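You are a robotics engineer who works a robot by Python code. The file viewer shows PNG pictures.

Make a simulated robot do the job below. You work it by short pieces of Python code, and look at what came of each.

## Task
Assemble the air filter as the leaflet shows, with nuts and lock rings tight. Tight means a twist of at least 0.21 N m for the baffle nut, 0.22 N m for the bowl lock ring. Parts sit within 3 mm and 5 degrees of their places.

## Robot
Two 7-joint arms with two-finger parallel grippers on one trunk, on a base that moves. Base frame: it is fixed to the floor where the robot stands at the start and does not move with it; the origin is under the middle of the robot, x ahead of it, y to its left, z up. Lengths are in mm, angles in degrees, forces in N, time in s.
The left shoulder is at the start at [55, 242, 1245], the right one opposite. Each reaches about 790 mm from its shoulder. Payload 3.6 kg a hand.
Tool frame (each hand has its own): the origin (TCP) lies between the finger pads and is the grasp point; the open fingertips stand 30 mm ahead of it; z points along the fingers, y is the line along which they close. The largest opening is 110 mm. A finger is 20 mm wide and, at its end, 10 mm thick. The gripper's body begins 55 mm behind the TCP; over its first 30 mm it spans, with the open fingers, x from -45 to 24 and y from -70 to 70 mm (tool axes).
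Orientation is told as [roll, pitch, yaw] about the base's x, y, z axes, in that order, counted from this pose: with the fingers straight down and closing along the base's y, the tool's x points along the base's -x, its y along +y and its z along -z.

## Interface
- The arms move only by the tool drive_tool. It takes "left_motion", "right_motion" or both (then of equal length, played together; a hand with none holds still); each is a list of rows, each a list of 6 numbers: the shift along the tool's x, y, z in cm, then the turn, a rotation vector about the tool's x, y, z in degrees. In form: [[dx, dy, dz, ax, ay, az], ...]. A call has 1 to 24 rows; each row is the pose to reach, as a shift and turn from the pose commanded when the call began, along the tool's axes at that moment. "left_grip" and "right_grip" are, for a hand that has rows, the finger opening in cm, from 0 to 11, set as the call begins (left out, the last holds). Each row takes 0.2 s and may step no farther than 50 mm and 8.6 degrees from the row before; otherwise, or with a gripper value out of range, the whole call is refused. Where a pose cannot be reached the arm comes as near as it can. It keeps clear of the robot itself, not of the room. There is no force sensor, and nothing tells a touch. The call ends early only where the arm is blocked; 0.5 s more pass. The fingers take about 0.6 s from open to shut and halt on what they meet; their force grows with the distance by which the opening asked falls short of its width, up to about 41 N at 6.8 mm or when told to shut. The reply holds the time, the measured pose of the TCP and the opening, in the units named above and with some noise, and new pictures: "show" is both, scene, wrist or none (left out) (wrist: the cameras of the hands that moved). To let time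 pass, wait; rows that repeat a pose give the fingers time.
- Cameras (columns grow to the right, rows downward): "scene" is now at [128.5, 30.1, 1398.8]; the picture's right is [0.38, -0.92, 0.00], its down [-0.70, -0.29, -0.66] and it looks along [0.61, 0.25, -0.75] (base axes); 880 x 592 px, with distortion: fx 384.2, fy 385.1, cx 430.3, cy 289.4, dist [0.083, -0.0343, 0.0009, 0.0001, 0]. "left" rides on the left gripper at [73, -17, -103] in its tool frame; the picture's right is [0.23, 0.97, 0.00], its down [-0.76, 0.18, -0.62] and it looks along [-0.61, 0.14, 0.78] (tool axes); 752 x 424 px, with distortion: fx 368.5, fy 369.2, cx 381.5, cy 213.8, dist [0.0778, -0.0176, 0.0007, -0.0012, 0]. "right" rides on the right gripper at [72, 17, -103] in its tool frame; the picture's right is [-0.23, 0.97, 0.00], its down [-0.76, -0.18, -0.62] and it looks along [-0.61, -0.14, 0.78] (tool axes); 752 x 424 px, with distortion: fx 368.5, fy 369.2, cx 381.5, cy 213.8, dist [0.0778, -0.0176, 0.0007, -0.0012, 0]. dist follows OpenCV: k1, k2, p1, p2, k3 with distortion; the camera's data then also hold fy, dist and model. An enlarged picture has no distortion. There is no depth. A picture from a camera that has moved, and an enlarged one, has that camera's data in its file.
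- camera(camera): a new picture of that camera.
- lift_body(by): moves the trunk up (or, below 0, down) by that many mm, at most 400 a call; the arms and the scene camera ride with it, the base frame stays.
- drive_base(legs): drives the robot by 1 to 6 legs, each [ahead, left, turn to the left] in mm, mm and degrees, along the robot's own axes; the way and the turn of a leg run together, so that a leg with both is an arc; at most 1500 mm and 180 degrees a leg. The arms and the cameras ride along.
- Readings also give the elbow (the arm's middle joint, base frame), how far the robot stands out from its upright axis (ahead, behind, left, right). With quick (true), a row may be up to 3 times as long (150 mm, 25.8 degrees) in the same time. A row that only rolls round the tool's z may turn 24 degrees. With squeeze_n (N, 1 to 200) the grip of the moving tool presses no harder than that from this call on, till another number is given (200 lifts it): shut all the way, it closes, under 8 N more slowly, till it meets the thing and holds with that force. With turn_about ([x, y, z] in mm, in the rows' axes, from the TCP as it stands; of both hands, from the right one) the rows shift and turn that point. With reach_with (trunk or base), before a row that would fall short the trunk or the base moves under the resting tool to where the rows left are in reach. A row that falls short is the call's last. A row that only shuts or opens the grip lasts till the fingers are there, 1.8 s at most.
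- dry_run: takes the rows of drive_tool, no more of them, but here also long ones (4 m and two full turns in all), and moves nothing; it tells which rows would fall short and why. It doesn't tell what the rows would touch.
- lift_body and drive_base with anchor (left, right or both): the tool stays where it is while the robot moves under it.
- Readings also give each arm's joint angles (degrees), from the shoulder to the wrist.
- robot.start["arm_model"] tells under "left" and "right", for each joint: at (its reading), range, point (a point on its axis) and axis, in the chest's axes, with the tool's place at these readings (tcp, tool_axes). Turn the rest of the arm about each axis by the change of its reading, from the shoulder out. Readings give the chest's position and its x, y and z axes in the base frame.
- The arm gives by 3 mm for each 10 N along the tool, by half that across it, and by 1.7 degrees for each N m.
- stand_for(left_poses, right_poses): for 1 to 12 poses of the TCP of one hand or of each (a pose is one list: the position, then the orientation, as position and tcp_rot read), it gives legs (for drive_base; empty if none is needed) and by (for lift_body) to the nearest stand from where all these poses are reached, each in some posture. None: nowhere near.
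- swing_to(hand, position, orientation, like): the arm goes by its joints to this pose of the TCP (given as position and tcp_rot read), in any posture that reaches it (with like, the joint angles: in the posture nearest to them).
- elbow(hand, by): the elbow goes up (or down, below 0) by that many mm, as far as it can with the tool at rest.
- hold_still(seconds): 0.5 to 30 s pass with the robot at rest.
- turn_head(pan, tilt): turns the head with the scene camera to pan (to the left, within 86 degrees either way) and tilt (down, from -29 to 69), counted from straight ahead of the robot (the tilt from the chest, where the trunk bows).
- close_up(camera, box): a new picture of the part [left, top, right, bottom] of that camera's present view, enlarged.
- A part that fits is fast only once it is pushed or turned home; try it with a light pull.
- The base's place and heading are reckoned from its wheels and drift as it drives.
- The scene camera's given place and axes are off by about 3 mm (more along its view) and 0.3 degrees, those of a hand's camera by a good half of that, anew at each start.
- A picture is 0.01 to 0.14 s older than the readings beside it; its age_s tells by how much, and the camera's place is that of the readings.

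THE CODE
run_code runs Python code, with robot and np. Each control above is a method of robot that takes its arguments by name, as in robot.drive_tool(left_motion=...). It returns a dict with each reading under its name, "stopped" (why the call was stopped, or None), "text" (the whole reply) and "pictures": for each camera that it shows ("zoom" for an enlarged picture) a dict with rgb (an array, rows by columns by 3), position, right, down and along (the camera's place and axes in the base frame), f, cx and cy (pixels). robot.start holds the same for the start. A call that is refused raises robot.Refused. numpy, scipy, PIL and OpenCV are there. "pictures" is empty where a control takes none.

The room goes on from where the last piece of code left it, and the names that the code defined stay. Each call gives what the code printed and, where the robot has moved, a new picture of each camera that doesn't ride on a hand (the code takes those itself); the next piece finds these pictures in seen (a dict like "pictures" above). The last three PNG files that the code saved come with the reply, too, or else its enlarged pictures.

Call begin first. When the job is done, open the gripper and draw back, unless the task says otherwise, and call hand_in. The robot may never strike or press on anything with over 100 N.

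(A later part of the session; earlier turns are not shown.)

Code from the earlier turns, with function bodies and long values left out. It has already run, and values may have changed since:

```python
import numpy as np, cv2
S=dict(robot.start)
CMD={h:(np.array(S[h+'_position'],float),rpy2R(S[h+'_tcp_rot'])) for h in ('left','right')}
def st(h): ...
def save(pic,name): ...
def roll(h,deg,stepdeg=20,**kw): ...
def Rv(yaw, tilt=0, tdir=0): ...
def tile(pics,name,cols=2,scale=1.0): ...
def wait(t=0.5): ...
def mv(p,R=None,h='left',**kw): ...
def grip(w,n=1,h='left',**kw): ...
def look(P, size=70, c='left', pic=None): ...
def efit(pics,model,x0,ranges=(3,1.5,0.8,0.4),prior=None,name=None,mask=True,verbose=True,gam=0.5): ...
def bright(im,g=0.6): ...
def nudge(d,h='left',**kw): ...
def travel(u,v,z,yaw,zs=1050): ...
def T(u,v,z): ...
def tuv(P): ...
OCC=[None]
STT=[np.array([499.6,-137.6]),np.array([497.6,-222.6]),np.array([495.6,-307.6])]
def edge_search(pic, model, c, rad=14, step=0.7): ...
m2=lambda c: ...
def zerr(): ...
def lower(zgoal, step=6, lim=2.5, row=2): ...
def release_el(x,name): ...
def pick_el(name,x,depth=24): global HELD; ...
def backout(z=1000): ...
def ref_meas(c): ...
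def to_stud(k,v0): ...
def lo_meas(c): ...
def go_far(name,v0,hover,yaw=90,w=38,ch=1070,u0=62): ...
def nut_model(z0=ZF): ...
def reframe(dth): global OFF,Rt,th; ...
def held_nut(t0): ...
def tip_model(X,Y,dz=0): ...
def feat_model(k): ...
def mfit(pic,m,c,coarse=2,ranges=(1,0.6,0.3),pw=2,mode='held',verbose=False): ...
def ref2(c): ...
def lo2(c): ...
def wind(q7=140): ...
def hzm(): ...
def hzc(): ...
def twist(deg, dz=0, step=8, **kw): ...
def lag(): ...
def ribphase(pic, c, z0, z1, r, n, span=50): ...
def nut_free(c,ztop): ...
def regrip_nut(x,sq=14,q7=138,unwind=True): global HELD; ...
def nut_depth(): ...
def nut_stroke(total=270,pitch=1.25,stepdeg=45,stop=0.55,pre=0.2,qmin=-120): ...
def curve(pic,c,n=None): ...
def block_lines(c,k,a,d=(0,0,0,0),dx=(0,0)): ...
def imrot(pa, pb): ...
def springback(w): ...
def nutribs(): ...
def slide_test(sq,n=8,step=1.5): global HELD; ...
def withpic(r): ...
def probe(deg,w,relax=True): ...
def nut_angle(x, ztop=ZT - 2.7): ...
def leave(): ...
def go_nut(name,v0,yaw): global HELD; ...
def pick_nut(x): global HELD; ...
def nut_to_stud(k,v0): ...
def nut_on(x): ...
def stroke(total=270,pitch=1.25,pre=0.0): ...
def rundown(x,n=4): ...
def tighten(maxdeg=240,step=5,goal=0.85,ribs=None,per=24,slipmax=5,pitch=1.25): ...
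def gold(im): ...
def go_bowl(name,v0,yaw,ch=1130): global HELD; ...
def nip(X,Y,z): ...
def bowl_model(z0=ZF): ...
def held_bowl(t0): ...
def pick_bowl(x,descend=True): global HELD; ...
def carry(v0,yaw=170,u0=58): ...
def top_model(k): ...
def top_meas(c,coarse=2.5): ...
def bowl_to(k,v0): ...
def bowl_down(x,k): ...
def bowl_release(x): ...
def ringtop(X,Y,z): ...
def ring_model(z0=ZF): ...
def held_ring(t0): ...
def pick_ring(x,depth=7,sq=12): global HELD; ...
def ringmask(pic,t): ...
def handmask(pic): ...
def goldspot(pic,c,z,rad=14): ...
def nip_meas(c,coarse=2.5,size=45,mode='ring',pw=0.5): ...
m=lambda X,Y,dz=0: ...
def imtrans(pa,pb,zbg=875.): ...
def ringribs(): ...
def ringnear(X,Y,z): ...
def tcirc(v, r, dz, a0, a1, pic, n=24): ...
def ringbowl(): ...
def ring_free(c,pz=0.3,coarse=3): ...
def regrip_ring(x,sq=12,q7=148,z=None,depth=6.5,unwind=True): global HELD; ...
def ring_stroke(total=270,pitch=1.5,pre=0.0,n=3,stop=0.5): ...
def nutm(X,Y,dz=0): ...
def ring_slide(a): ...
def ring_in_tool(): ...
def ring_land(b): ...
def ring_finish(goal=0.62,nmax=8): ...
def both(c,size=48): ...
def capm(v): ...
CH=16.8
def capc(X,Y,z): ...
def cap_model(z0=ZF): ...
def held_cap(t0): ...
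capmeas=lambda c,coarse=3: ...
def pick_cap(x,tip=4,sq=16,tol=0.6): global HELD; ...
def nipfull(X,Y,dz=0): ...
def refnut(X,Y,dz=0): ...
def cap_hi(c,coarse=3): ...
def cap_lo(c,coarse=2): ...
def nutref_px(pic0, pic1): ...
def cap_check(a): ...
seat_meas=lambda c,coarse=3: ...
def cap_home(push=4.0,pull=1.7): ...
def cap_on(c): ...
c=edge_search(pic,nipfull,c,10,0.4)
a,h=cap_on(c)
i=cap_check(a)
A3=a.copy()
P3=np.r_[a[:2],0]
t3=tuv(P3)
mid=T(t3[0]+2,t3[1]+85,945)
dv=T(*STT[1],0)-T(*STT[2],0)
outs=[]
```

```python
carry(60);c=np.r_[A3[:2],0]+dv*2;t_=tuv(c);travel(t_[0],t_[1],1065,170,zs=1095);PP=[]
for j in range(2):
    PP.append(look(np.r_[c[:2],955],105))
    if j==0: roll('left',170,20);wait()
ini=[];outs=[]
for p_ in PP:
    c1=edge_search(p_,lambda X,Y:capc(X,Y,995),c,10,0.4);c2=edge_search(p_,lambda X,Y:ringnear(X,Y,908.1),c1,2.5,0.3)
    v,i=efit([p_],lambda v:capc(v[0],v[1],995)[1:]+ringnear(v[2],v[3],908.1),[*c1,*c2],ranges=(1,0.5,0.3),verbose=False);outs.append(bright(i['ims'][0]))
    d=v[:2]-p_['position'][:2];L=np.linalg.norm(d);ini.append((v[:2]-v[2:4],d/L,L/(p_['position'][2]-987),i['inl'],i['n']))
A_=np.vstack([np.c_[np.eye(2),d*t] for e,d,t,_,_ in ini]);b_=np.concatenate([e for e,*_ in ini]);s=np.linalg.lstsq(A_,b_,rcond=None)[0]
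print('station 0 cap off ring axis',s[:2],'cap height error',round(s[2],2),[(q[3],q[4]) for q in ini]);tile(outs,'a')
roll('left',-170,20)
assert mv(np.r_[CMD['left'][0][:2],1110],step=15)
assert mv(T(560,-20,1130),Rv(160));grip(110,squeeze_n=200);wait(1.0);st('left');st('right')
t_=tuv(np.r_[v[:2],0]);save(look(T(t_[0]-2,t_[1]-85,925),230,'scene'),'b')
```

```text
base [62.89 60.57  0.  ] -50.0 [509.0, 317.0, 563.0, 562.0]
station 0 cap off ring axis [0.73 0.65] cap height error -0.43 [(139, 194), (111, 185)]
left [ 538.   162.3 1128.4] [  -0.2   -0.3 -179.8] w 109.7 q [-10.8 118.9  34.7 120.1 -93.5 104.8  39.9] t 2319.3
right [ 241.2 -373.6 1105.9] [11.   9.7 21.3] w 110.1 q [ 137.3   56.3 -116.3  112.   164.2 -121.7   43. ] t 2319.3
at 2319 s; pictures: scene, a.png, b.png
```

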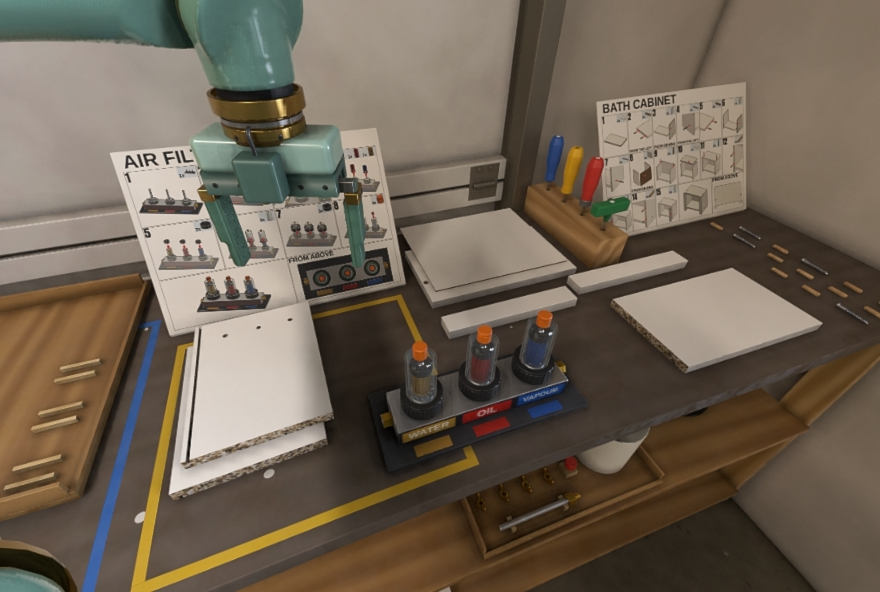

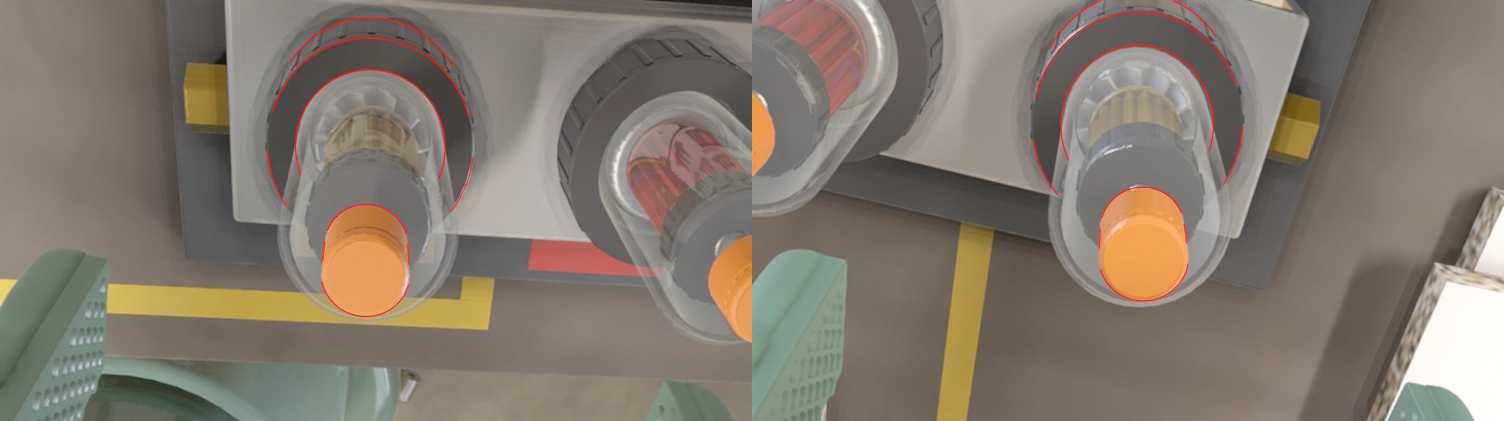

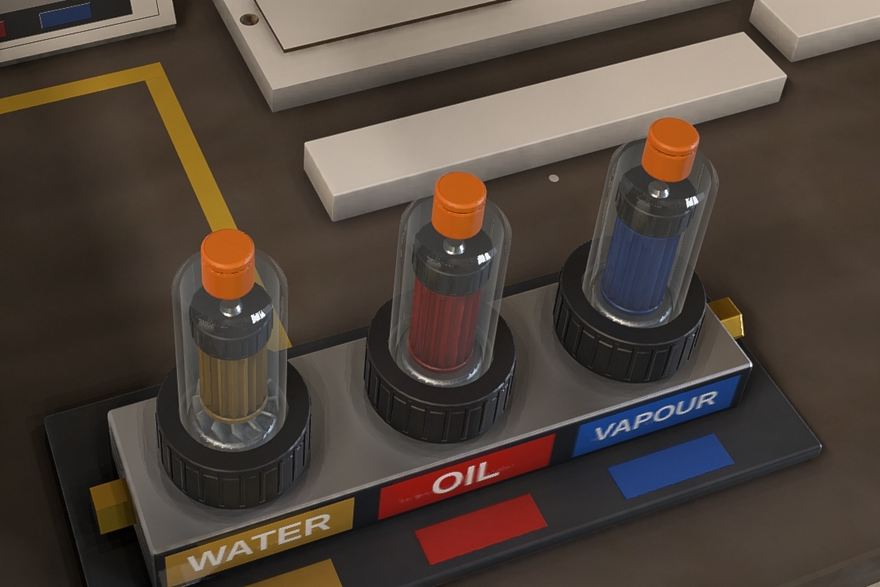

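Request:
hand_in()

```text
Handed in.
```

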